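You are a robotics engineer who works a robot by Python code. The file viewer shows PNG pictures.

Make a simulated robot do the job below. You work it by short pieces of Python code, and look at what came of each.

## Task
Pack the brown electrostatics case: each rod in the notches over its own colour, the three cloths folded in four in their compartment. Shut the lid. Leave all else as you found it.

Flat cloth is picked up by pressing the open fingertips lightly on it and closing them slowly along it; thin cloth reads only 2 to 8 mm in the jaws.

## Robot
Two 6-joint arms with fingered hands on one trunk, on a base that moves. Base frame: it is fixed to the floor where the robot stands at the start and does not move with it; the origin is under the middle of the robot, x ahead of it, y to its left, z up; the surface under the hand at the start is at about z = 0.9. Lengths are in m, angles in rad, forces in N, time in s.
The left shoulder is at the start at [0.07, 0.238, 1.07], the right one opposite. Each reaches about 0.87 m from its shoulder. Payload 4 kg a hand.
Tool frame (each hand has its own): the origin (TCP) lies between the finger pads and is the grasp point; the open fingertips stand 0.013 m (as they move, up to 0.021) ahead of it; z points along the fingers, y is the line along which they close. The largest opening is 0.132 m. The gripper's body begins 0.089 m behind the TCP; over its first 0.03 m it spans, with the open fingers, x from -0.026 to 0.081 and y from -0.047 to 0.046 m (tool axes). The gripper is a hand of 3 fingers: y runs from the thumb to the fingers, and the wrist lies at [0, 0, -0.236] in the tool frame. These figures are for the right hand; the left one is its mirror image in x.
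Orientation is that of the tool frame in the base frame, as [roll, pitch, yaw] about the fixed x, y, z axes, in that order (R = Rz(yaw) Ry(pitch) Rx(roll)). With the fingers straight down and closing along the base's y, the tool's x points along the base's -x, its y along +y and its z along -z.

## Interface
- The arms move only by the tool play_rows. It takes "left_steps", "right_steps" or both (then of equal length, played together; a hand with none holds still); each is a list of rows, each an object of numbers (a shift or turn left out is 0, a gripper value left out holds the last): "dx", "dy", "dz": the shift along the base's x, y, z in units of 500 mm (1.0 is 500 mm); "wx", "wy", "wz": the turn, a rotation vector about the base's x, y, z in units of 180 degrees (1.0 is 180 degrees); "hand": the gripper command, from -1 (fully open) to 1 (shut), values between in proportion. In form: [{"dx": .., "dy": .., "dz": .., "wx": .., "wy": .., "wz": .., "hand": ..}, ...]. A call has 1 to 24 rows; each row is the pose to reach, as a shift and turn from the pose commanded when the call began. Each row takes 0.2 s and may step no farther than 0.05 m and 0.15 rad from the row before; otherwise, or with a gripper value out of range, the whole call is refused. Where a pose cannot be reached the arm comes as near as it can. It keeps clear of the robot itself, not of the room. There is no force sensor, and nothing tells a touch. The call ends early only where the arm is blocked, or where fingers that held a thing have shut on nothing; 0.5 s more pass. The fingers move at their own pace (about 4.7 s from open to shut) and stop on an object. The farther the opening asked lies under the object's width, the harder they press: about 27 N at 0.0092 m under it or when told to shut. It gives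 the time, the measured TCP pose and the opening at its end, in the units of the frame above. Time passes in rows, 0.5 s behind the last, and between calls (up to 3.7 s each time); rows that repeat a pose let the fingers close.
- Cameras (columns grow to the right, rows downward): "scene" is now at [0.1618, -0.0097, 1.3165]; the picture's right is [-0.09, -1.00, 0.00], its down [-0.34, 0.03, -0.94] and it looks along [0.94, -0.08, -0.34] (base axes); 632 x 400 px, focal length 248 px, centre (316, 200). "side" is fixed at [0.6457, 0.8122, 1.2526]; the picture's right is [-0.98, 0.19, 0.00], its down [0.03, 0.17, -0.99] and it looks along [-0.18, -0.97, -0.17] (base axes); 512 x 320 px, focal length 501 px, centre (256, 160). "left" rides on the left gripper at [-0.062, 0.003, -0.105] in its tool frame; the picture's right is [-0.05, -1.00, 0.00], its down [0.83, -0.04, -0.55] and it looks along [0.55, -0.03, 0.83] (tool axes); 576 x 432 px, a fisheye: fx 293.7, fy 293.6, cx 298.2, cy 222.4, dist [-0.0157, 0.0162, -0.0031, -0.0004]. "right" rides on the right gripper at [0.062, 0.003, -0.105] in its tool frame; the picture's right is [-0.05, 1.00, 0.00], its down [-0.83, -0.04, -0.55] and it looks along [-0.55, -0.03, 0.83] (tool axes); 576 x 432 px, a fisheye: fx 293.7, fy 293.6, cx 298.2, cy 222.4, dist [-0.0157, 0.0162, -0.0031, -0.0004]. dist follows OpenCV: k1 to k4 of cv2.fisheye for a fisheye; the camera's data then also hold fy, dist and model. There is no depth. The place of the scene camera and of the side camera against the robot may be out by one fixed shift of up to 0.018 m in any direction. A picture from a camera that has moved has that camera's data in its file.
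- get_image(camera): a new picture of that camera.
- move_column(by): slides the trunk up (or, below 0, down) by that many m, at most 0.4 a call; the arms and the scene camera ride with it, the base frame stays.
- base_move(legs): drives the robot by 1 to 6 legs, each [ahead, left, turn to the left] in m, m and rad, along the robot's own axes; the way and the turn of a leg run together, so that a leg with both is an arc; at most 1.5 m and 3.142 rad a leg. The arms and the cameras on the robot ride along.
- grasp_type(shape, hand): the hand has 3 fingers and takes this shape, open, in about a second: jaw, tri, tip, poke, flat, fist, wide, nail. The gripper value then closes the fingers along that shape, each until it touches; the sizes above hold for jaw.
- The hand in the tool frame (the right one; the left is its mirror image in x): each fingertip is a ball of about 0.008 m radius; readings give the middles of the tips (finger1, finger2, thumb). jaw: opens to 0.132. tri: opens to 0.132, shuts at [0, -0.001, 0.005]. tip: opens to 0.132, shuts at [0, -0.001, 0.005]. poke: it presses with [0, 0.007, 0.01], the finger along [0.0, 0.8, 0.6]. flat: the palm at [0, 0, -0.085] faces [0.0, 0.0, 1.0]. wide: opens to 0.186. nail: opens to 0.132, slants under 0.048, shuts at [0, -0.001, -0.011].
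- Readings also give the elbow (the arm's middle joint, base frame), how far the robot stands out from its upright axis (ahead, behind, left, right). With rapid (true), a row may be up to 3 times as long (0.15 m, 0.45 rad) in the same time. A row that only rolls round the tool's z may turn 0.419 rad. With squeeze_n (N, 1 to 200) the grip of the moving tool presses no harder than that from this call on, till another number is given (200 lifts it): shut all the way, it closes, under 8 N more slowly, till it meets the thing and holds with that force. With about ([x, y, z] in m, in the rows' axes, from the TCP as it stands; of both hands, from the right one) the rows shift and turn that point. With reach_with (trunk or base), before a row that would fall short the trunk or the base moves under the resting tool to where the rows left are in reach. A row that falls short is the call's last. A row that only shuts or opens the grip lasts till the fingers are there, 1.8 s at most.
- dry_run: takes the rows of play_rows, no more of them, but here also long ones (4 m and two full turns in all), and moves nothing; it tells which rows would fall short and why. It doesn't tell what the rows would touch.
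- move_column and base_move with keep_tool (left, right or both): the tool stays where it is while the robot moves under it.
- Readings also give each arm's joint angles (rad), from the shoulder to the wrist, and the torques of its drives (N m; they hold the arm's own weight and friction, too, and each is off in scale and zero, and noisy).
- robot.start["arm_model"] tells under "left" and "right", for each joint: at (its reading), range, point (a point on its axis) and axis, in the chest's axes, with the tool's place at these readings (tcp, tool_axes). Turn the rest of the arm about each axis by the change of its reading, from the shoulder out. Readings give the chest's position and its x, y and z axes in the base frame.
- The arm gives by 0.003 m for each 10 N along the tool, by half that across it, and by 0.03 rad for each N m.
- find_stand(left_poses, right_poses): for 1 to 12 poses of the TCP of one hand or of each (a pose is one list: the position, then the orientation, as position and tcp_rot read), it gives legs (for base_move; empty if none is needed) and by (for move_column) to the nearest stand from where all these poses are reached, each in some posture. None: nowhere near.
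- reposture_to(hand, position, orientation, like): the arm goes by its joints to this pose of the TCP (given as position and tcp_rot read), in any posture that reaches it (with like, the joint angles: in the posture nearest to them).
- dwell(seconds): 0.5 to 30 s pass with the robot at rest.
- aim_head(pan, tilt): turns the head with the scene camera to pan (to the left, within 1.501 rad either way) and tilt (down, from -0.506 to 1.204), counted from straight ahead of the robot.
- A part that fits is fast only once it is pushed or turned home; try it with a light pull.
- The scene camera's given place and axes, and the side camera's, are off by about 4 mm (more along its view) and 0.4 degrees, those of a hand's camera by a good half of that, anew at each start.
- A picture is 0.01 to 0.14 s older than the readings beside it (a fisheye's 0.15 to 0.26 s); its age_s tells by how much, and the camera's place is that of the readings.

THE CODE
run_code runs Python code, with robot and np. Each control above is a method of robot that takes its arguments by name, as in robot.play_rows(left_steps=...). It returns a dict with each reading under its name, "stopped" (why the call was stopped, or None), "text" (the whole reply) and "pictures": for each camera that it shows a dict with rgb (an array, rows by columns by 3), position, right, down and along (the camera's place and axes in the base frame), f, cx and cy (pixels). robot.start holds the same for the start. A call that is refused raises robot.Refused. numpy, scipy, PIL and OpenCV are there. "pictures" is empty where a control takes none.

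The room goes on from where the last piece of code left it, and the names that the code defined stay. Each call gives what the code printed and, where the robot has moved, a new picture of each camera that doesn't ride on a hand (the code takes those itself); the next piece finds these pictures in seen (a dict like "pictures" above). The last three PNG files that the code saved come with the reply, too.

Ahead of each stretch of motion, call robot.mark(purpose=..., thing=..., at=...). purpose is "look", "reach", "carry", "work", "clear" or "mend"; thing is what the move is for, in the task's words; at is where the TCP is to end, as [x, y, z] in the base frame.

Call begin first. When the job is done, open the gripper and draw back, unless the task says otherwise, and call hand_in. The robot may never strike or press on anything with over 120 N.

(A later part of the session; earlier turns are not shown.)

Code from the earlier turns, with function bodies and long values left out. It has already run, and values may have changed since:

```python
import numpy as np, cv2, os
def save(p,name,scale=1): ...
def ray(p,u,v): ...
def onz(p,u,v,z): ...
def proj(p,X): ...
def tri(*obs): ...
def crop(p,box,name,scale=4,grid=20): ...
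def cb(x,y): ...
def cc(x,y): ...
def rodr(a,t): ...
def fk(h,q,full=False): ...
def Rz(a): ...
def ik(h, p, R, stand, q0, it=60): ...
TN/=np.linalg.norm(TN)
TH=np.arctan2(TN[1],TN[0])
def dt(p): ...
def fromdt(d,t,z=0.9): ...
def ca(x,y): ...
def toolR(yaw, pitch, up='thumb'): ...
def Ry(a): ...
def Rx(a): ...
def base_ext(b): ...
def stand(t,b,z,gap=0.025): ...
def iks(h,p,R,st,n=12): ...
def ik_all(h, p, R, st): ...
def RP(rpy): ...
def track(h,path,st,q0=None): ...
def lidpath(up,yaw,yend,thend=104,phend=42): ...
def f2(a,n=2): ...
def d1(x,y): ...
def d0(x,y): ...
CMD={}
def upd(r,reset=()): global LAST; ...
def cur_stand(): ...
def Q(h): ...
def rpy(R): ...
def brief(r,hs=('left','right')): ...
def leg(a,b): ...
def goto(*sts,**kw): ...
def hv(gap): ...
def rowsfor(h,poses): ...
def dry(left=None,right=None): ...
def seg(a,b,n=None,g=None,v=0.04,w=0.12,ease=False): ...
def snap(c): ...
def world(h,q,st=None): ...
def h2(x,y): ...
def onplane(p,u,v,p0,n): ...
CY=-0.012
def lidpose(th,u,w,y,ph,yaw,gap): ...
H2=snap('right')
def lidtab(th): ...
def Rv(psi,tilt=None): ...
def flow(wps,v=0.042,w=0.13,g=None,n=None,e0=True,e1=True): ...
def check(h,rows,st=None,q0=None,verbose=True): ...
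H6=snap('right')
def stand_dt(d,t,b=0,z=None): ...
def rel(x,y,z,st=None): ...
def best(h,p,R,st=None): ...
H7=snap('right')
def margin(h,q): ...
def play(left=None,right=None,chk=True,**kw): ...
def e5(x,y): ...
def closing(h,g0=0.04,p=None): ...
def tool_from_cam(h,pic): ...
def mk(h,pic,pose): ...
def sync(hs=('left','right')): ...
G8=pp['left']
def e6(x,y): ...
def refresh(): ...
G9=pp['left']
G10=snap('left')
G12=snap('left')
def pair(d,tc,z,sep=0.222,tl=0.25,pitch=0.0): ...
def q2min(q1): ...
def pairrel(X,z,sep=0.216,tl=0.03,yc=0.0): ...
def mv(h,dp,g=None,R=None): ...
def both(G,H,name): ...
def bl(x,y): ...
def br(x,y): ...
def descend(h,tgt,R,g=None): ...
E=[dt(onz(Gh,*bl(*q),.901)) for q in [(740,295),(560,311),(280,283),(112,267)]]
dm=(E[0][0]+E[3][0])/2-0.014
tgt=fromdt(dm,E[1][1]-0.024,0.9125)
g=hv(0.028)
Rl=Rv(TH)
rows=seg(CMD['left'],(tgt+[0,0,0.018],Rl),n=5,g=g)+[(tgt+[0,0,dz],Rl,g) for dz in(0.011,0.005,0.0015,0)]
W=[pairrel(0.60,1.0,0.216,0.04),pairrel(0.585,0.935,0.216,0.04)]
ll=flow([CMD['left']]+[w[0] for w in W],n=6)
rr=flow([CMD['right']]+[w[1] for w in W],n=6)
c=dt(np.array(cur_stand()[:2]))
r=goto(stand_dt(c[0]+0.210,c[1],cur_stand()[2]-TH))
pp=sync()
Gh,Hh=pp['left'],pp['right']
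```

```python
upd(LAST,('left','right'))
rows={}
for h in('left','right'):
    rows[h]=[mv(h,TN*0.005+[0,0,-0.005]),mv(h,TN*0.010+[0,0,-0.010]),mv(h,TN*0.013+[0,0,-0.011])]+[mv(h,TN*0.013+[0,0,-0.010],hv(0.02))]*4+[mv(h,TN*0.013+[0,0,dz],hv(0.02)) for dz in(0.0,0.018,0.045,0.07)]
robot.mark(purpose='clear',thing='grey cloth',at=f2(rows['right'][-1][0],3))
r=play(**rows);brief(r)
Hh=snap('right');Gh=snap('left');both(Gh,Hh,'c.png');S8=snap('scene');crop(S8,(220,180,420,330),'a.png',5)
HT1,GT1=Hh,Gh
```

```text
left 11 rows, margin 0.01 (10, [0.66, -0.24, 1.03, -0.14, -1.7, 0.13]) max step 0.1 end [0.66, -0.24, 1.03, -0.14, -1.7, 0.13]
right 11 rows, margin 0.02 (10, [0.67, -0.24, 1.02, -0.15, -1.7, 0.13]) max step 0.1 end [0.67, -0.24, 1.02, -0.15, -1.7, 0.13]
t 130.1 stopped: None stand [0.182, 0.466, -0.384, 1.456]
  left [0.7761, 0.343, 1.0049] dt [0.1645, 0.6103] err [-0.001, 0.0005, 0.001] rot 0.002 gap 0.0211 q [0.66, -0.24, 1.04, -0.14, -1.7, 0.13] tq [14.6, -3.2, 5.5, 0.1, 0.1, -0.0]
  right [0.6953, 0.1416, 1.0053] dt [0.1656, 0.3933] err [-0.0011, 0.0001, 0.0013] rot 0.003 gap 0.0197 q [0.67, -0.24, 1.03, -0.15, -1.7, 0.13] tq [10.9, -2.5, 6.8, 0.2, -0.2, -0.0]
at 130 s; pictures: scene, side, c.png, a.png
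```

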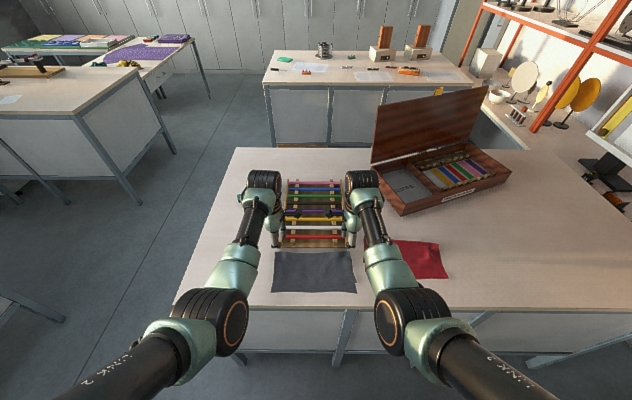

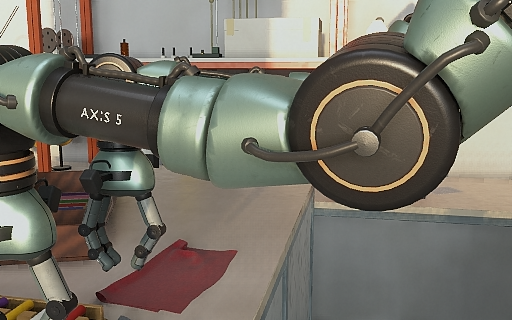

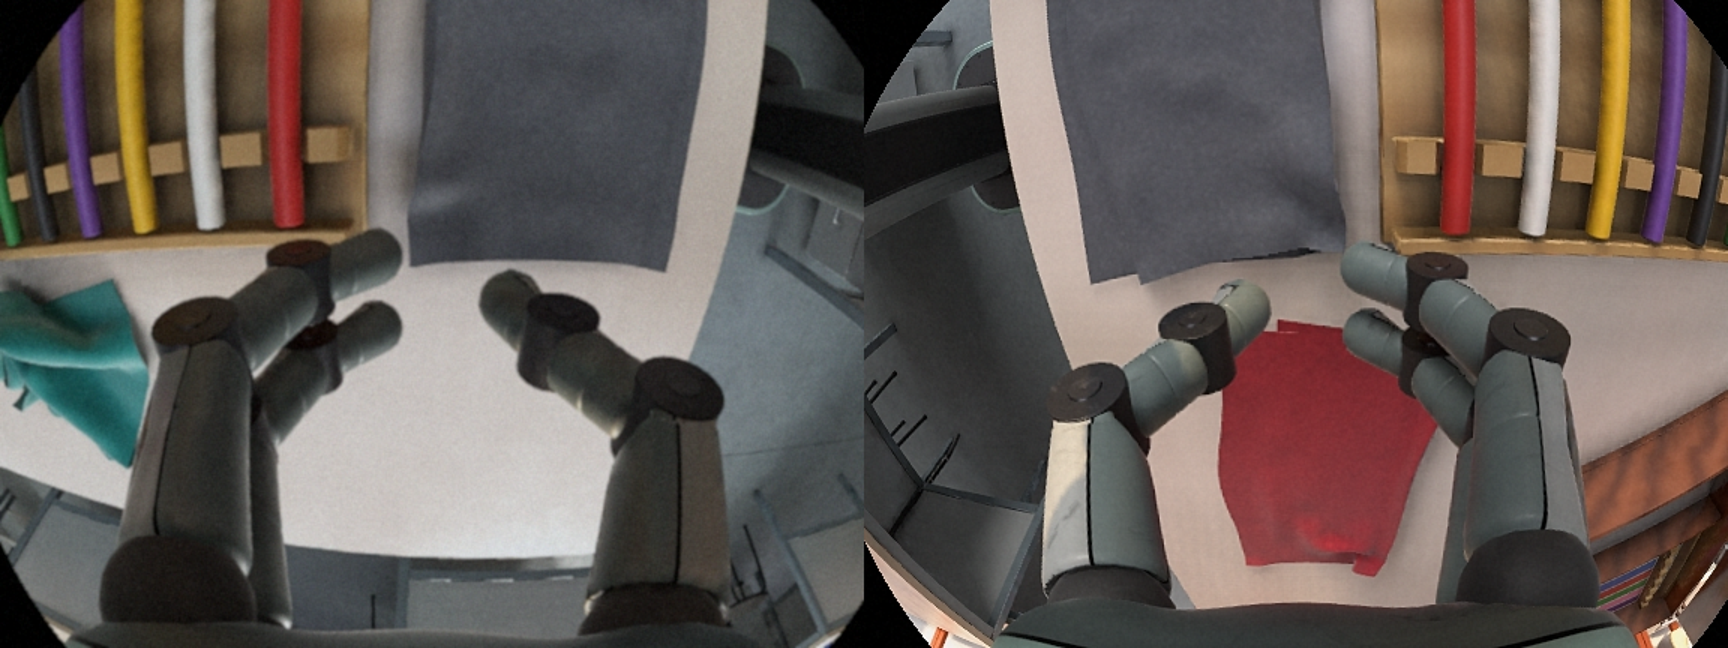

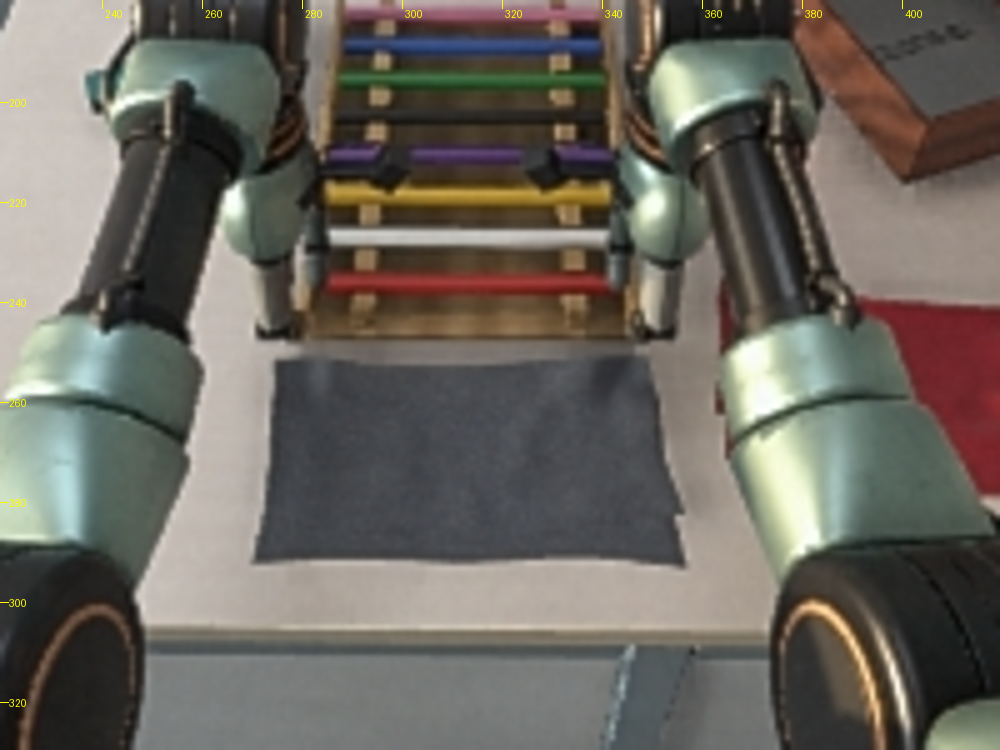

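```python
for n,obs in [('red R end',[(G8,*h2(349,252)),(G9,*h2(476,570)),(G10,*h2(456,700)),(G12,*h2(437,633))]),('white R end',[(G8,*h2(259,256)),(G9,*h2(372,565)),(G10,*h2(330,682))])]:
    X,e=tri(*obs);print(n,X,dt(X),e)
crop(HT1,(330,0,576,200),'a.png',5);crop(H6,(250,180,400,350),'b.png',8,10);crop(H7,(420,0,576,250),'c.png',6,10)
```

```text
red R end [0.7521 0.1185 0.9314] [0.2269 0.3934] [array([-0.5,  0.2]), array([0.7, 0.1]), array([0.9, 0.2]), array([-1. , -0.5])]
white R end [0.7882 0.1032 0.9321] [0.2661 0.3928] [array([0.2, 0.2]), array([-1.2, -1.4]), array([1.3, 1.4])]
at 130 s; pictures: a.png, b.png, c.png
```

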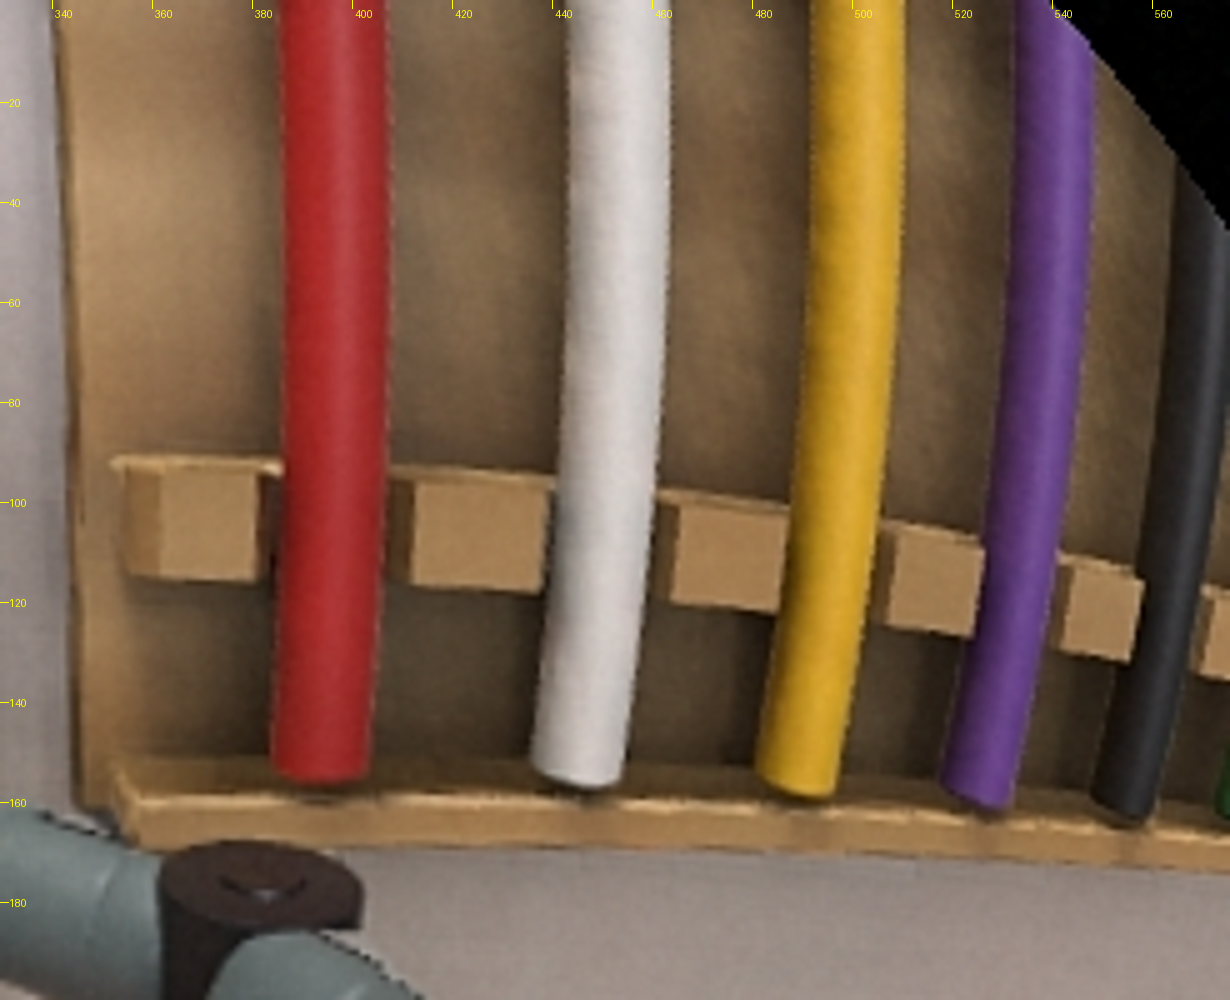

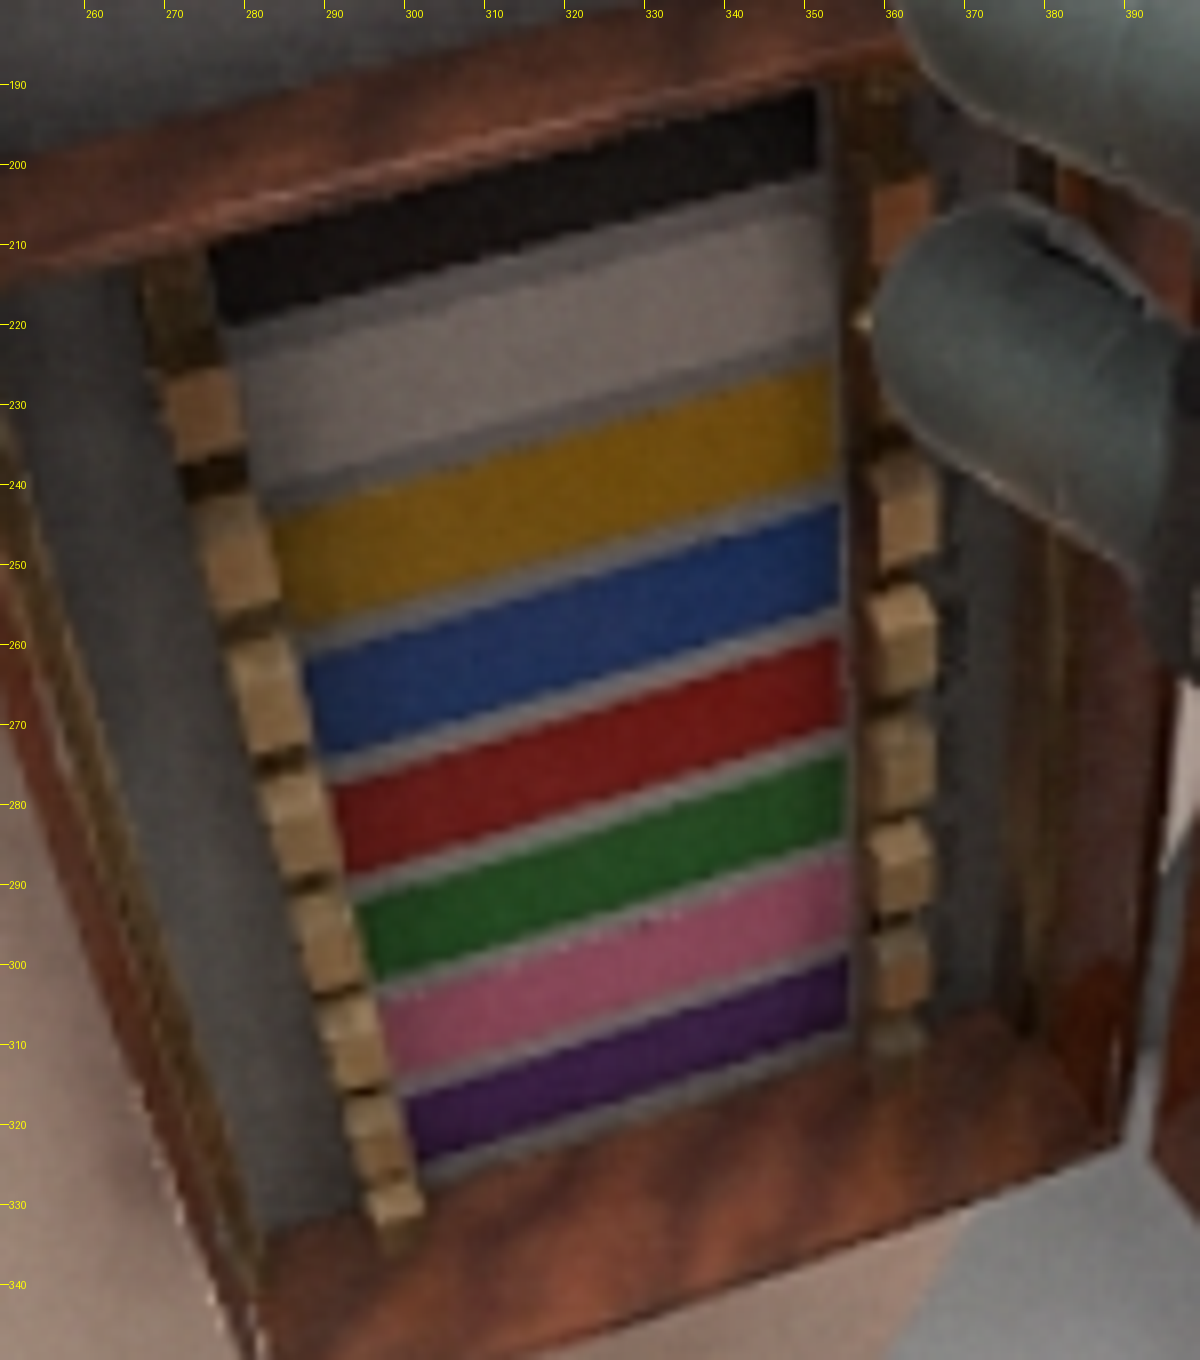

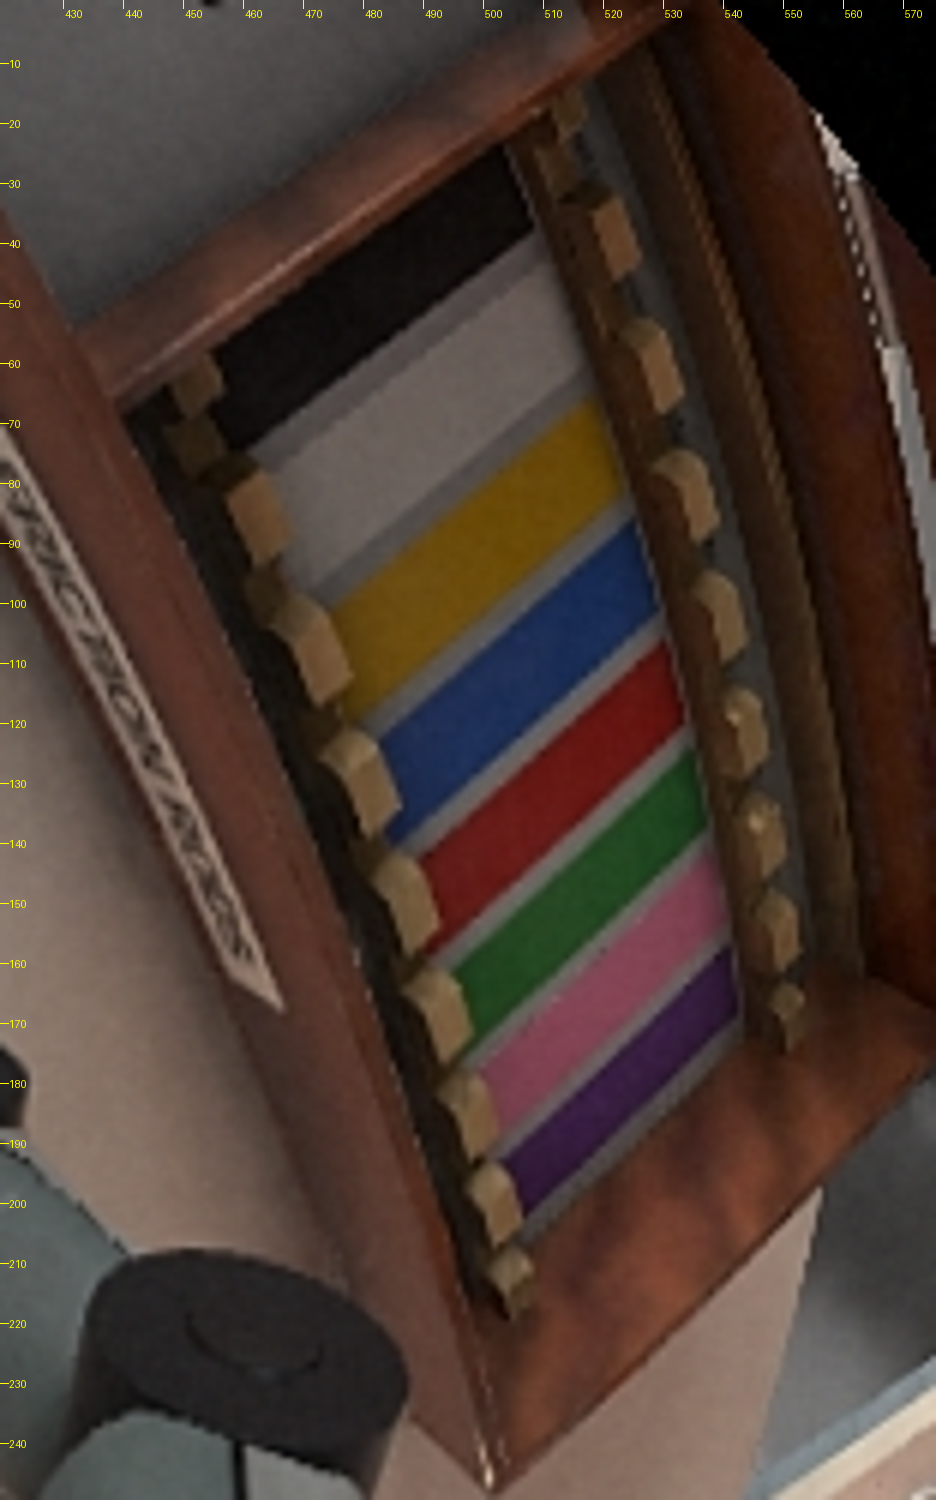

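```python
def a6(x,y): return (250+x/8-.5,180+y/8-.5)
def a7(x,y): return (420+x/6-.5,y/6-.5)
def aT(x,y): return (330+x/5-.5,y/5-.5)
for n,a,b in [('divider front top',(-40,293),(118,403)),('FR outer top',h2(570,717),(495,1495)),('tooth w/y far',(905,520),(660,375)),('tooth y/b far',(905,520),(698,498)),('tooth b/r far',(912,652),(730,625)),('tooth r/g far',(910,770),(750,735)),('tooth y/b near',(272,705),(372,795)),('tooth b/r near',(303,838),(415,912)),('tooth k/w near',(205,425),(262,525)),('tooth w/y near',(243,570),(322,665)),('purple far R',(850,1028),(738,1010)),('yellow far L',(832,362),(598,398))]:
    pa=a6(*a) if n!='FR outer top' else a
    X,e=tri((H6,*pa),(H7,*a7(*b)));print(n,X,e)
print('stripes z=.908')
for n,q in [('black R',(230,328)),('white R',(262,497)),('yel L',(275,520)),('yel R',(292,633)),('blue L',(303,655)),('blue R',(325,762)),('red L',(330,787)),('red R',(350,878)),('gr L',(355,905)),('gr R',(372,983)),('pur L',(402,1100)),('pur R',(420,1167)),('far black R',(818,170)),('far yel L',(832,362)),('far yel R',(838,468)),('far blue L',(840,503)),('far pur L',(848,955)),('far pur R',(850,1028))]: print(n,onz(H6,*a6(*q),0.908))
print('rods')
for n,a,b in [('red',(335,5),(322,775)),('white',(620,5),(578,776)),('yellow',(858,5),(797,784)),('purple',(1055,60),(977,798)),('black',(1203,250),(1122,810))]:
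    print(n,dt(onz(HT1,*aT(*a),0.931)),dt(onz(HT1,*aT(*b),0.931)))
print('dia',dt(onz(HT1,*aT(281,5),0.931)),dt(onz(HT1,*aT(389,5),0.931)),'wall',dt(onz(HT1,*aT(320,797),0.934)))
for q in [(289,224),(211,226),(146,230),(92,234),(47,238),(11,242)]: print(dt(onz(GT1,*bl(*q),0.931)))
for q in [(1000,270)]: pass
for n,q in [('FL',(393,157)),('BL',(801,97)),('BR',(779,644)),('FR',(570,717))]: print(n,onz(H6,*h2(*q),0.967))
```

```text
divider front top [ 0.785  -0.3389  0.9544] [array([0.7, 1.4]), array([-1.5, -1.3])]
FR outer top [ 0.7706 -0.7042  0.9572] [array([0.2, 1. ]), array([-0.7, -1. ])]
tooth w/y far [ 0.9498 -0.432   0.9537] [array([-3. , -5.8]), array([5.6, 4.5])]
tooth y/b far [ 0.9677 -0.474   0.9262] [array([0.6, 1.5]), array([-1.3, -1.3])]
tooth b/r far [ 0.9702 -0.5182  0.923 ] [array([0.6, 1.7]), array([-1.4, -1.5])]
tooth r/g far [ 0.9696 -0.5582  0.9218] [array([0.5, 1.5]), array([-1.2, -1.4])]
tooth y/b near [ 0.8211 -0.4766  0.9228] [array([0.6, 1.8]), array([-1.6, -1.7])]
tooth b/r near [ 0.8202 -0.5151  0.9248] [array([0.5, 1.4]), array([-1.2, -1.3])]
tooth k/w near [ 0.8217 -0.3977  0.9251] [array([0.4, 0.9]), array([-0.9, -0.8])]
tooth w/y near [ 0.8222 -0.4379  0.9226] [array([0.6, 1.4]), array([-1.3, -1.3])]
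purple far R [ 0.9582 -0.6757  0.9029] [array([0.3, 1.1]), array([-0.8, -1. ])]
yellow far L [ 0.9606 -0.442   0.9052] [array([0.7, 1.8]), array([-1.6, -1.5])]
stripes z=.908
black R [ 0.8317 -0.3865  0.908 ]
white R [ 0.8302 -0.4288  0.908 ]
yel L [ 0.8317 -0.4355  0.908 ]
yel R [ 0.8296 -0.4665  0.908 ]
blue L [ 0.8309 -0.4734  0.908 ]
blue R [ 0.83   -0.5063  0.908 ]
red L [ 0.8298 -0.5143  0.908 ]
red R [ 0.8292 -0.5453  0.908 ]
gr L [ 0.8288 -0.5549  0.908 ]
gr R [ 0.8282 -0.5843  0.908 ]
pur L [ 0.8283 -0.6335  0.908 ]
pur R [ 0.8285 -0.6647  0.908 ]
far black R [ 0.958  -0.3866  0.908 ]
far yel L [ 0.9583 -0.4356  0.908 ]
far yel R [ 0.9583 -0.465   0.908 ]
far blue L [ 0.9584 -0.4751  0.908 ]
far pur L [ 0.9556 -0.6324  0.908 ]
far pur R [ 0.9555 -0.6645  0.908 ]
rods
red [0.2288 0.4914] [0.229  0.3899]
white [0.2678 0.4976] [0.268  0.3904]
yellow [0.3066 0.5068] [0.3072 0.3907]
purple [0.3458 0.5092] [0.3464 0.3905]
black [0.3832 0.4882] [0.3848 0.3906]
dia [0.222  0.4907] [0.2358 0.4923] wall [0.228  0.3878]
[0.2353 0.6108]
[0.276  0.6108]
[0.3167 0.6111]
[0.3581 0.6109]
[0.4009 0.6106]
[0.4433 0.6104]
FL [ 0.7731 -0.1449  0.967 ]
BL [ 1.024  -0.1466  0.967 ]
BR [ 1.0123 -0.6779  0.967 ]
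FR [ 0.7719 -0.6837  0.967 ]
at 130 s; pictures: none, as the robot has not moved
```

```python
def intool(h,pic,u,v,x):
    pose=tool_from_cam(h,pic);X=onplane(pic,u,v,pose[0]+pose[1][:,0]*x,pose[1][:,0]);return pose[1].T@(X-pose[0])
for pic,conv,L in [(HT1,br,[('f1 tip',(1367,267),.012),('f2 tip',(1367,332),-.012),('th tip',(1246,306),0),('f1 dist',(1437,266),.022),('f1 mid',(1528,331),.023),('th dist',(1195,319),.011),('th mid',(1088,386),.012)]),(H2,h2,[('f1 tip',(699,356),.012),('f2 tip',(695,444),-.012),('th tip',(481,409),0),('f1 dist',(793,353),.022),('f1 mid',(915,444),.023),('th dist',(410,427),.011),('th mid',(273,523),.012)])]:
    for n,q,x in L: print(n,intool('right',pic,*conv(*q),x))
print(LAST['right_fingertips'])
crop(HT1,(100,140,500,400),'a.png',3.5)
```

```text
f1 tip [0.012  0.0152 0.0012]
f2 tip [-0.012   0.0161  0.006 ]
th tip [ 0.     -0.0191  0.0042]
f1 dist [ 0.022   0.0281 -0.0205]
f1 mid [ 0.023   0.0374 -0.0483]
th dist [ 0.011  -0.0267 -0.0199]
th mid [ 0.012  -0.0439 -0.045 ]
f1 tip [0.012  0.0209 0.0008]
f2 tip [-0.012   0.0215  0.0051]
th tip [-0.     -0.0255  0.0046]
f1 dist [ 0.022   0.0333 -0.02  ]
f1 mid [ 0.023   0.0415 -0.0492]
th dist [ 0.011  -0.0327 -0.0198]
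th mid [ 0.012  -0.0478 -0.0469]
[[0.0118, 0.0187, 0.0048], [-0.0117, 0.0182, 0.006], [-0.0001, -0.0189, 0.0046]]
at 130 s; pictures: a.png
```

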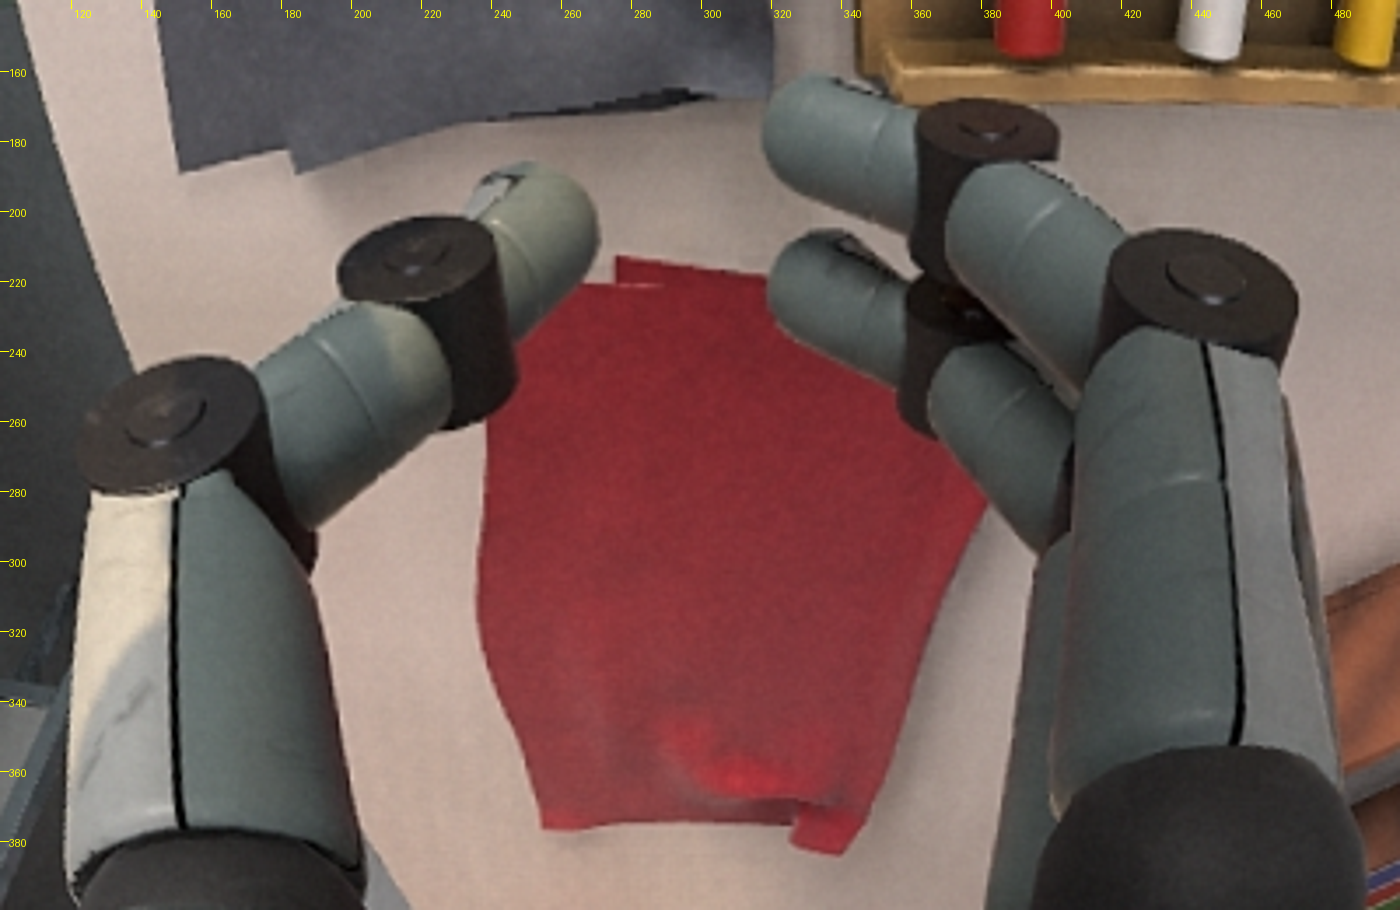

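```python
TRAY=dict(zip(['red','white','yellow','purple','black','green','blue','pink'],0.2305+0.04*np.arange(8)))
SLOT=dict(zip(['black','white','yellow','blue','red','green','pink','purple'],-0.372-0.04*np.arange(8)))
def rodR(yaw,pitch,roll):
    # rod axis a (tool +x, far end) at world yaw; fingertips lean toward +a by pitch, and toward the fingers' side by roll
    a=np.array([np.cos(yaw),np.sin(yaw),0]);y=np.array([a[1],-a[0],0]);R=np.c_[a,y,[0,0,-1.]]
    return R@Rx(-roll)@Ry(pitch),a
R,a=rodR(0,0.3,0.2);print(R[:,2],R[:,1])
def pickpose(c,pitch,roll,off,dz=0):
    R,a=rodR(TH+np.pi/2,pitch,roll);return (fromdt(TRAY[c],0.5,0.931+dz)-off*a,R)
def placepose(c,pitch,roll,off,dz=0):
    R,a=rodR(CY,pitch,roll);return (np.array([0.897+0.012*(SLOT[c]+0.37),SLOT[c],0.928+dz])-off*a,R)
PROLL=dict(black=-0.38,white=0.1,yellow=0.1,blue=0.1,red=0.1,green=0.1,pink=0.1,purple=0.42)
def mstand(ts,b,z): return stand(ts+0.238*np.cos(b)-0.07*np.sin(b),b,z,gap=0.012)
def bm(pose,st):
    s=[q for q in ik_all('right',pose[0],pose[1],st) if q[5]<0 and q[1]<np.pi/2]
    return max([margin('right',q) for q in s]) if s else -1
TS=np.arange(-0.4,0.36,0.02)
for pitch,off in ((0.26,0.035),(0.35,0.035)):
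 for b,z in ((0.8,1.26),(1.0,1.26),(1.0,1.34),(1.15,1.30),(1.15,1.38)):
  print('pitch',pitch,'b',b,'z',z)
  line=''
  for c in TRAY:
    pk=[ts for ts in TS if min(bm(pickpose(c,pitch,0.12,off,dz),mstand(ts,b,z)) for dz in(0,0.07))>0.06]
    pl=[ts for ts in TS if min(bm(placepose(c,pitch,PROLL[c],off,dz),mstand(ts,b,z)) for dz in(0,0.07))>0.06]
    line+='  %s pick %s place %s;'%(c,f2([min(pk),max(pk)]) if pk else None,f2([min(pl),max(pl)]) if pl else None)
  print(line)
```

```text
[ 0.2955 -0.1898 -0.9363] [ 0.     -0.9801  0.1987]
pitch 0.26 b 0.8 z 1.26
  red pick [-0.14, 0.28] place [-0.36, 0.02];  white pick [-0.12, 0.3] place [-0.34, 0.04];  yellow pick [-0.1, 0.3] place [-0.36, 0.16];  purple pick [-0.06, 0.32] place [-0.3, -0.12];  black pick [-0.02, 0.34] place [-0.34, 0.1];  green pick [0.02, 0.34] place [-0.34, -0.08];  blue pick [0.08, 0.34] place [-0.36, 0.1];  pink pick [0.16, 0.34] place [-0.26, -0.22];
pitch 0.26 b 1.0 z 1.26
  red pick [-0.16, 0.22] place [-0.4, -0.16];  white pick [-0.14, 0.22] place [-0.38, -0.12];  yellow pick [-0.1, 0.24] place [-0.4, -0.14];  purple pick [-0.08, 0.24] place [-0.4, -0.16];  black pick [-0.04, 0.26] place [-0.4, -0.14];  green pick [0.0, 0.28] place [-0.4, -0.16];  blue pick [0.04, 0.32] place [-0.4, -0.16];  pink pick [0.1, 0.34] place [-0.4, -0.06];
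pitch 0.26 b 1.0 z 1.34
  red pick [-0.14, 0.24] place [-0.38, -0.12];  white pick [-0.12, 0.24] place [-0.36, -0.1];  yellow pick [-0.08, 0.26] place [-0.36, -0.1];  purple pick [-0.06, 0.26] place [-0.34, -0.1];  black pick [-0.02, 0.28] place [-0.36, -0.1];  green pick [0.02, 0.3] place [-0.36, -0.04];  blue pick [0.08, 0.34] place [-0.36, -0.12];  pink pick [0.14, 0.34] place [-0.34, -0.16];
pitch 0.26 b 1.15 z 1.3
  red pick [-0.16, 0.2] place [-0.4, -0.26];  white pick [-0.14, 0.18] place [-0.4, -0.2];  yellow pick [-0.12, 0.18] place [-0.4, -0.22];  purple pick [-0.08, 0.2] place [-0.4, -0.28];  black pick [-0.06, 0.2] place [-0.4, -0.22];  green pick [-0.02, 0.22] place [-0.4, -0.28];  blue pick [0.04, 0.24] place [-0.4, -0.24];  pink pick [0.08, 0.28] place [-0.4, -0.28];
pitch 0.26 b 1.15 z 1.38
  red pick [-0.12, 0.22] place [-0.38, -0.22];  white pick [-0.1, 0.22] place [-0.36, -0.16];  yellow pick [-0.08, 0.22] place [-0.36, -0.18];  purple pick [-0.06, 0.22] place [-0.34, -0.18];  black pick [-0.02, 0.24] place [-0.36, -0.18];  green pick [0.02, 0.26] place [-0.38, -0.22];  blue pick [0.08, 0.28] place [-0.38, -0.2];  pink pick [0.14, 0.32] place [-0.36, -0.2];
pitch 0.35 b 0.8 z 1.26
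  red pick [-0.16, 0.26] place [-0.4, 0.06];  white pick [-0.14, 0.28] place [-0.38, 0.0];  yellow pick [-0.1, 0.28] place [-0.4, -0.02];  purple pick [-0.08, 0.3] place [-0.4, -0.06];  black pick [-0.04, 0.34] place [-0.4, 0.14];  green pick [0.0, 0.34] place [-0.4, -0.02];  blue pick [0.06, 0.34] place [-0.4, 0.12];  pink pick [0.14, 0.34] place [-0.4, -0.1];
pitch 0.35 b 1.0 z 1.26
  red pick [-0.18, 0.2] place [-0.4, -0.2];  white pick [-0.16, 0.2] place [-0.4, -0.14];  yellow pick [-0.12, 0.22] place [-0.4, -0.18];  purple pick [-0.1, 0.22] place [-0.4, -0.22];  black pick [-0.06, 0.24] place [-0.4, -0.18];  green pick [-0.02, 0.26] place [-0.4, -0.22];  blue pick [0.02, 0.3] place [-0.4, -0.2];  pink pick [0.08, 0.34] place [-0.4, -0.22];
pitch 0.35 b 1.0 z 1.34
  red pick [-0.16, 0.22] place [-0.4, -0.16];  white pick [-0.12, 0.22] place [-0.38, -0.12];  yellow pick [-0.1, 0.24] place [-0.4, -0.14];  purple pick [-0.08, 0.24] place [-0.4, -0.14];  black pick [-0.04, 0.26] place [-0.4, -0.14];  green pick [0.0, 0.28] place [-0.4, -0.16];  blue pick [0.06, 0.32] place [-0.4, -0.16];  pink pick [0.14, 0.34] place [-0.4, -0.14];
pitch 0.35 b 1.15 z 1.3
  red pick [-0.18, 0.18] place [-0.4, -0.28];  white pick [-0.16, 0.18] place [-0.4, -0.22];  yellow pick [-0.12, 0.18] place [-0.4, -0.24];  purple pick [-0.1, 0.18] place [-0.4, -0.3];  black pick [-0.06, 0.18] place [-0.4, -0.26];  green pick [-0.04, 0.2] place [-0.4, -0.3];  blue pick [0.02, 0.24] place [-0.4, -0.26];  pink pick [0.08, 0.26] place [-0.4, -0.32];
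pitch 0.35 b 1.15 z 1.38
  red pick [-0.14, 0.2] place [-0.4, -0.24];  white pick [-0.12, 0.2] place [-0.38, -0.18];  yellow pick [-0.1, 0.2] place [-0.4, -0.2];  purple pick [-0.08, 0.2] place [-0.4, -0.24];  black pick [-0.04, 0.22] place [-0.4, -0.2];  green pick [0.0, 0.24] place [-0.4, -0.26];  blue pick [0.06, 0.26] place [-0.4, -0.22];  pink pick [0.12, 0.32] place [-0.4, -0.26];
at 130 s; pictures: none, as the robot has not moved
```

```python
def bm(pose,st):
    s=[q for q in ik_all('right',pose[0],pose[1],st) if q[5]<0 and q[1]<np.pi/2]
    if not s: return -1
    q=max(s,key=lambda q:margin('right',q))
    if world('right',q,st)[2][2][2]<1.0: return -1
    return margin('right',q)
PROLL=dict(black=-0.38,white=0.12,yellow=0.12,blue=0.12,red=0.12,green=0.15,pink=0.15,purple=0.42)
for pitch,off in ((0.30,0.038),(0.35,0.038)):
 for b,z in ((0.65,1.22),(0.65,1.28),(0.75,1.22),(0.75,1.28),(0.85,1.28),(0.85,1.33)):
  line='p%.2f b%.2f z%.2f'%(pitch,b,z)
  for c in TRAY:
    pk=[ts for ts in TS if min(bm(pickpose(c,pitch,0.18,off,dz),mstand(ts,b,z)) for dz in(0,0.07))>0.08]
    pl=[ts for ts in TS if min(bm(placepose(c,pitch,PROLL[c],off,dz),mstand(ts,b,z)) for dz in(0,0.07))>0.08]
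    line+=' %s %s|%s;'%(c,round(min(pk),2) if pk else None,round(max(pl),2) if pl else None)
  print(line)
```

```text
p0.30 b0.65 z1.22 red 0.3|0.0; white 0.3|0.22; yellow -0.1|0.16; purple -0.08|-0.14; black -0.04|0.1; green 0.02|-0.08; blue 0.08|0.08; pink 0.16|-0.22;
p0.30 b0.65 z1.28 red 0.28|-0.02; white 0.28|0.2; yellow -0.1|0.14; purple -0.06|None; black -0.02|0.06; green 0.04|-0.12; blue 0.1|0.06; pink 0.18|None;
p0.30 b0.75 z1.22 red 0.28|0.04; white 0.28|0.06; yellow -0.12|0.18; purple -0.08|-0.08; black -0.04|0.12; green 0.0|-0.02; blue 0.06|0.12; pink 0.12|-0.12;
p0.30 b0.75 z1.28 red 0.26|0.02; white 0.0|0.08; yellow -0.1|0.16; purple -0.06|-0.14; black -0.04|0.1; green 0.02|-0.06; blue 0.08|0.1; pink 0.14|-0.18;
p0.30 b0.85 z1.28 red -0.16|0.06; white -0.14|-0.04; yellow -0.12|-0.04; purple -0.08|-0.08; black -0.04|-0.02; green 0.0|-0.02; blue 0.04|-0.04; pink 0.12|-0.1;
p0.30 b0.85 z1.33 red 0.04|0.02; white -0.12|0.0; yellow -0.1|0.0; purple -0.06|-0.14; black -0.02|0.1; green 0.02|-0.06; blue 0.08|0.1; pink 0.14|-0.16;
p0.35 b0.65 z1.22 red 0.3|0.04; white 0.3|0.24; yellow -0.1|0.18; purple -0.08|-0.1; black -0.04|0.12; green 0.0|-0.04; blue 0.06|0.1; pink 0.14|-0.14;
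p0.35 b0.65 z1.28 red 0.26|0.0; white 0.24|0.22; yellow -0.1|0.16; purple -0.06|-0.18; black -0.02|0.1; green 0.02|-0.08; blue 0.08|0.08; pink 0.16|-0.22;
p0.35 b0.75 z1.22 red 0.26|0.06; white -0.14|0.02; yellow -0.12|0.2; purple -0.1|-0.06; black -0.06|0.14; green -0.02|0.0; blue 0.04|0.14; pink 0.12|-0.08;
p0.35 b0.75 z1.28 red 0.24|0.04; white -0.14|0.04; yellow -0.12|0.18; purple -0.08|-0.1; black -0.04|0.12; green 0.0|-0.02; blue 0.06|0.12; pink 0.14|-0.12;
p0.35 b0.85 z1.28 red 0.2|0.08; white -0.14|-0.06; yellow -0.12|-0.06; purple -0.1|-0.04; black -0.06|-0.06; green -0.02|0.0; blue 0.04|-0.06; pink 0.1|-0.06;
p0.35 b0.85 z1.33 red 0.02|0.04; white -0.14|-0.02; yellow -0.1|-0.04; purple -0.08|-0.1; black -0.04|0.0; green 0.0|-0.02; blue 0.06|-0.02; pink 0.14|-0.12;
at 130 s; pictures: none, as the robot has not moved
```

```python
stA=mstand(-0.06,0.85,1.28)
PITCH=0.33;OFF=0.038
for c in ['red','white','yellow','purple','black']:
    print(c,[round(bm(pickpose(c,PITCH,0.15,OFF,dz),stA),2) for dz in(0,0.04,0.08)],[round(bm(placepose(c,PITCH,PROLL[c],OFF,dz),stA),2) for dz in(0,0.04,0.08)])
hov=pickpose('red',PITCH,0.08,OFF,0.06)
robot.mark(purpose='reach',thing='red rod',at=f2(pickpose('red',PITCH,0.08,OFF)[0],3))
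r=goto(stA);brief(r)
st=cur_stand();left_dir=Rz(st[2])[:,1]
ll=flow([CMD['left'],(rel(0.57,0.22,1.07),Rv(st[2],-0.25*left_dir)),(rel(0.54,0.32,1.16),Rv(st[2],-0.6*left_dir))],n=10)
rr=flow([CMD['right'],hov],n=10,g=hv(0.024))
r=play(left=ll,right=rr);brief(r)
r=robot.move_column(by=round(1.28-cur_stand()[3],3),keep_tool='right');upd(r,('left','right'));brief(r)
pp=sync(['right']);save(pp['right'],'a.png',2);HR1=pp['right']
```

```text
red [np.float64(0.06), np.float64(0.07), np.float64(0.08)] [np.float64(0.35), np.float64(0.26), np.float64(0.18)]
white [np.float64(0.16), np.float64(0.17), np.float64(0.18)] [np.float64(0.43), np.float64(0.34), np.float64(0.28)]
yellow [np.float64(0.25), np.float64(0.26), np.float64(0.27)] [np.float64(0.37), np.float64(0.27), np.float64(0.19)]
purple [np.float64(0.34), np.float64(0.35), np.float64(0.36)] [np.float64(0.18), np.float64(0.32), np.float64(0.31)]
black [-1, np.float64(0.16), np.float64(0.25)] [np.float64(0.38), np.float64(0.28), np.float64(0.19)]
t 133.2 stopped: None stand [0.12, -0.002, 0.45, 1.456]
  left [0.6116, 0.3549, 1.0042] dt [0.0076, 0.5593] err [0.0, 0.0, 0.0] rot 0.0 gap 0.0211 q [0.66, -0.24, 1.04, -0.14, -1.7, 0.13] tq [13.7, -4.2, 6.2, 0.0, -0.0, -0.0]
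  right [0.7056, 0.1595, 1.0047] dt [0.1684, 0.4138] err [0.0, 0.0, 0.0] rot 0.0 gap 0.0197 q [0.66, -0.24, 1.03, -0.15, -1.7, 0.13] tq [10.8, -2.4, 7.3, -0.1, -0.1, -0.0]
left 10 rows, margin 0.02 (0, [0.62, -0.22, 1.13, -0.15, -1.72, 0.1]) max step 0.15 end [0.18, 0.48, 2.13, 0.43, -1.65, 0.25]
right 10 rows, margin 0.02 (0, [0.67, -0.23, 1.02, -0.13, -1.68, 0.17]) max step 0.09 end [0.67, -0.15, 0.94, 0.03, -1.31, 0.89]
t 135.7 stopped: None stand [0.121, -0.004, 0.449, 1.456]
  left [0.4681, 0.5193, 1.1602] dt [-0.1873, 0.6575] err [0.0005, -0.0017, 0.0002] rot 0.006 gap 0.0211 q [0.19, 0.48, 2.13, 0.43, -1.66, 0.25] tq [8.4, 4.4, 4.6, -0.2, 0.5, -0.0]
  right [0.7822, 0.1788, 0.9907] dt [0.232, 0.4605] err [0.0009, -0.0019, -0.0003] rot 0.004 gap 0.0235 q [0.67, -0.14, 0.95, 0.03, -1.31, 0.89] tq [11.2, -1.8, 7.6, 0.3, 0.2, -0.0]
t 138.9 stopped: None stand [0.12, -0.004, 0.449, 1.28]
  left [0.4676, 0.5199, 0.9847] dt [-0.188, 0.6578] err [0.0, 0.0, 0.0] rot 0.0 gap 0.0211 q [0.19, 0.48, 2.12, 0.43, -1.66, 0.25] tq [7.5, 5.3, 4.7, -0.1, 0.7, -0.0]
  right [0.7815, 0.1793, 0.9919] dt [0.2312, 0.4607] err [0.0, 0.0, 0.0] rot 0.0 gap 0.0235 q [0.81, -0.17, 1.28, 0.01, -1.78, 0.94] tq [12.1, -1.9, 6.4, 0.2, 0.4, -0.0]
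right sync shift [0.0001, -0.0004, -0.0003] 0.0016
at 139 s; pictures: scene, side, a.png
```

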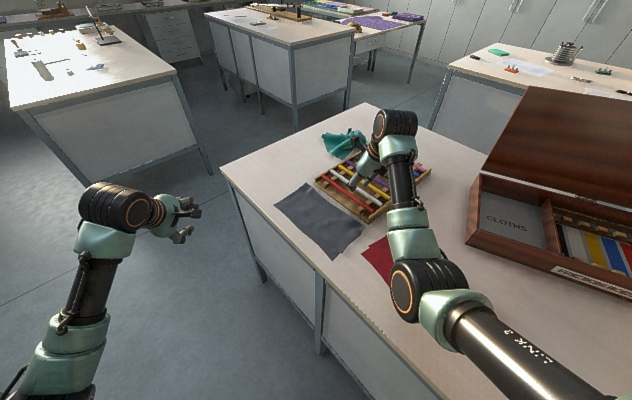

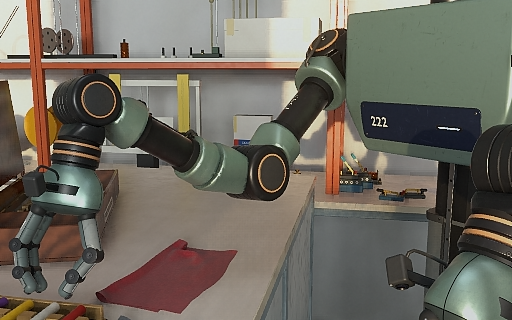

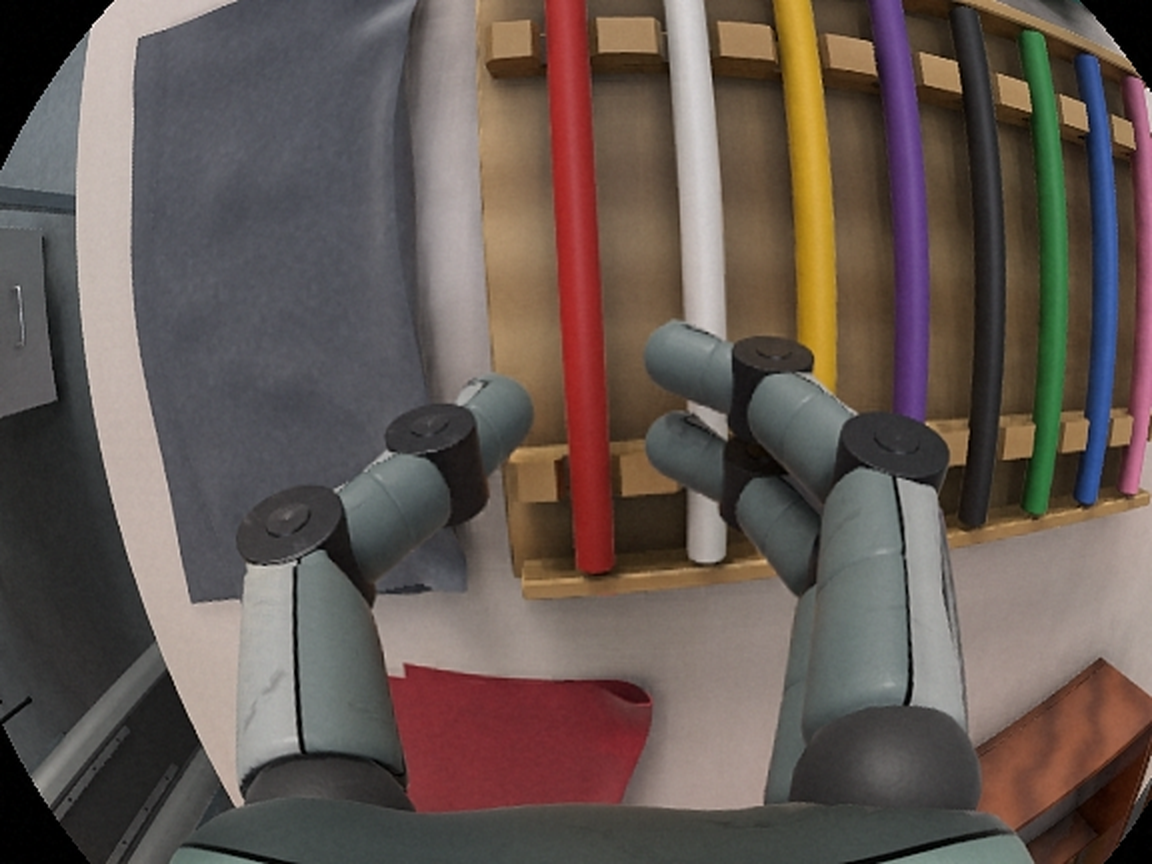

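```python
def edge_u(pic,v,u0,u1):
    row=pic['rgb'][int(v)-1:int(v)+2].astype(float).mean(0);g=np.linalg.norm(np.diff(row,axis=0),axis=1);i=u0+np.argmax(g[u0:u1]);w=g[i-1:i+2];return float((np.arange(i-1,i+2)+0.5)@w/w.sum())
pose=tool_from_cam('right',HR1);o=np.array(HR1['position'])
for tp,(v,u0,u1) in zip(LAST['right_fingertips'],[(178,316,328),(222,317,329),(205,261,272)]):
    u=edge_u(HR1,v,u0,u1);d=ray(HR1,u,v);c=pose[0]+pose[1]@np.array(tp);e=(c-o)-((c-o)@d)*d;print(tp,u,pose[1].T@e)
for z in (0.925,0.928,0.931,0.934):
    print(z)
    out=[]
    for v,rng in ((100,[(270,282),(291,302),(335,345),(353,364),(396,406),(410,420)]),(250,[(280,291),(300,310)])):
        us=[edge_u(HR1,v,*x) for x in rng]
        out+=[dt(onz(HR1,(a+b)/2,v,z)) for a,b in zip(us[::2],us[1::2])]
    print([f2(x,4) for x in out],'end',[f2(dt(onz(HR1,*h2(*q),z)),4) for q in [(595,567),(707,557),(972,522),(1036,511),(1086,501),(1128,490)]],[f2(dt(onz(HR1,*h2(*q),z)),4) for q in [(965,12),(1032,36),(1086,60),(1134,80)]])
print(tri((HR1,*h2(595,567)),(HT1,*aT(322,775))),tri((HR1,*h2(707,557)),(HT1,*aT(578,776))))
```

```text
[0.0116, 0.0201, 0.0054] 321.40759201836806 [0.0014 0.0101 0.    ]
[-0.0115, 0.0206, 0.0064] 322.41393875712464 [ 0.001   0.0103 -0.    ]
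[0.0004, -0.0209, 0.0045] 266.3384061202444 [ 0.0015 -0.0068 -0.0002]
0.925
[[0.2312, 0.5157], [0.2713, 0.515], [0.3109, 0.5164], [0.2315, 0.4173]] end [[0.2314, 0.3923], [0.2716, 0.3925], [0.3911, 0.3925], [0.4324, 0.3923], [0.4715, 0.3926], [0.5106, 0.3939]] [[0.392, 0.6071], [0.4318, 0.6068], [0.4704, 0.6058], [0.5129, 0.6075]]
0.928
[[0.2311, 0.5152], [0.2705, 0.5145], [0.3095, 0.5159], [0.2314, 0.4184]] end [[0.2313, 0.3938], [0.2709, 0.3939], [0.3884, 0.3939], [0.4291, 0.3938], [0.4676, 0.394], [0.506, 0.3954]] [[0.3893, 0.6051], [0.4285, 0.6048], [0.4665, 0.6039], [0.5083, 0.6055]]
0.931
[[0.231, 0.5147], [0.2698, 0.514], [0.3081, 0.5154], [0.2313, 0.4195]] end [[0.2312, 0.3952], [0.2701, 0.3954], [0.3857, 0.3954], [0.4258, 0.3953], [0.4636, 0.3955], [0.5014, 0.3969]] [[0.3866, 0.6031], [0.4252, 0.6028], [0.4625, 0.6019], [0.5036, 0.6035]]
0.934
[[0.2309, 0.5142], [0.269, 0.5135], [0.3067, 0.5149], [0.2312, 0.4206]] end [[0.2311, 0.3967], [0.2694, 0.3969], [0.383, 0.3969], [0.4224, 0.3968], [0.4596, 0.397], [0.4968, 0.3983]] [[0.3839, 0.6012], [0.4218, 0.6009], [0.4586, 0.5999], [0.499, 0.6015]]
(array([0.7548, 0.1106, 0.918 ]), [array([1.2, 2. ]), array([-1.1, -2.1])]) (array([0.7937, 0.095 , 0.9175]), [array([1. , 1.7]), array([-0.9, -1.7])])
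at 139 s; pictures: none, as the robot has not moved
```

```python
def rsnap():
    p=dict(snap('right'));pose=tool_from_cam('right',p);p['pose']=pose;p['position']=np.array(p['position'])+0.0017*pose[1][:,1];return p
TRAY=dict(zip(['red','white','yellow','purple','black','green','blue','pink'],0.2330+0.04*np.arange(8)))
def pickpose(c,pitch,roll,off,dz=0):
    R,a=rodR(TH+np.pi/2,pitch,roll);return (fromdt(TRAY[c]-0.0006,0.4995,0.9285+dz)-off*a,R)
upd(LAST,('right',))
g=hv(0.0205);G=pickpose('red',PITCH,0.08,OFF)
rows=[(G[0]+[0,0,dz],G[1],g) for dz in(0.048,0.028,0.014,0.005,0.0)]
r=play(right=rows,squeeze_n=12);brief(r,['right']);print(r['right_fingertips'])
HR2=rsnap();save(HR2,'a.png',2)
```

```text
right 5 rows, margin 0.1 (4, [0.74, -0.17, 1.2, 0.01, -1.63, 0.92]) max step 0.05 end [0.74, -0.17, 1.2, 0.01, -1.63, 0.92]
t 140.2 stopped: None stand [0.12, -0.004, 0.449, 1.28]
  right [0.7831, 0.18, 0.9281] dt [0.2324, 0.462] err [0.0002, 0.0005, -0.0004] rot 0.004 gap 0.0206 q [0.74, -0.17, 1.2, 0.01, -1.63, 0.92] tq [11.2, -2.1, 7.0, -0.0, 0.4, -0.0]
[[0.0128, 0.0183, 0.0043], [-0.0121, 0.0179, 0.0044], [-0.0003, -0.0183, 0.0041]]
at 140 s; pictures: scene, side, a.png
```

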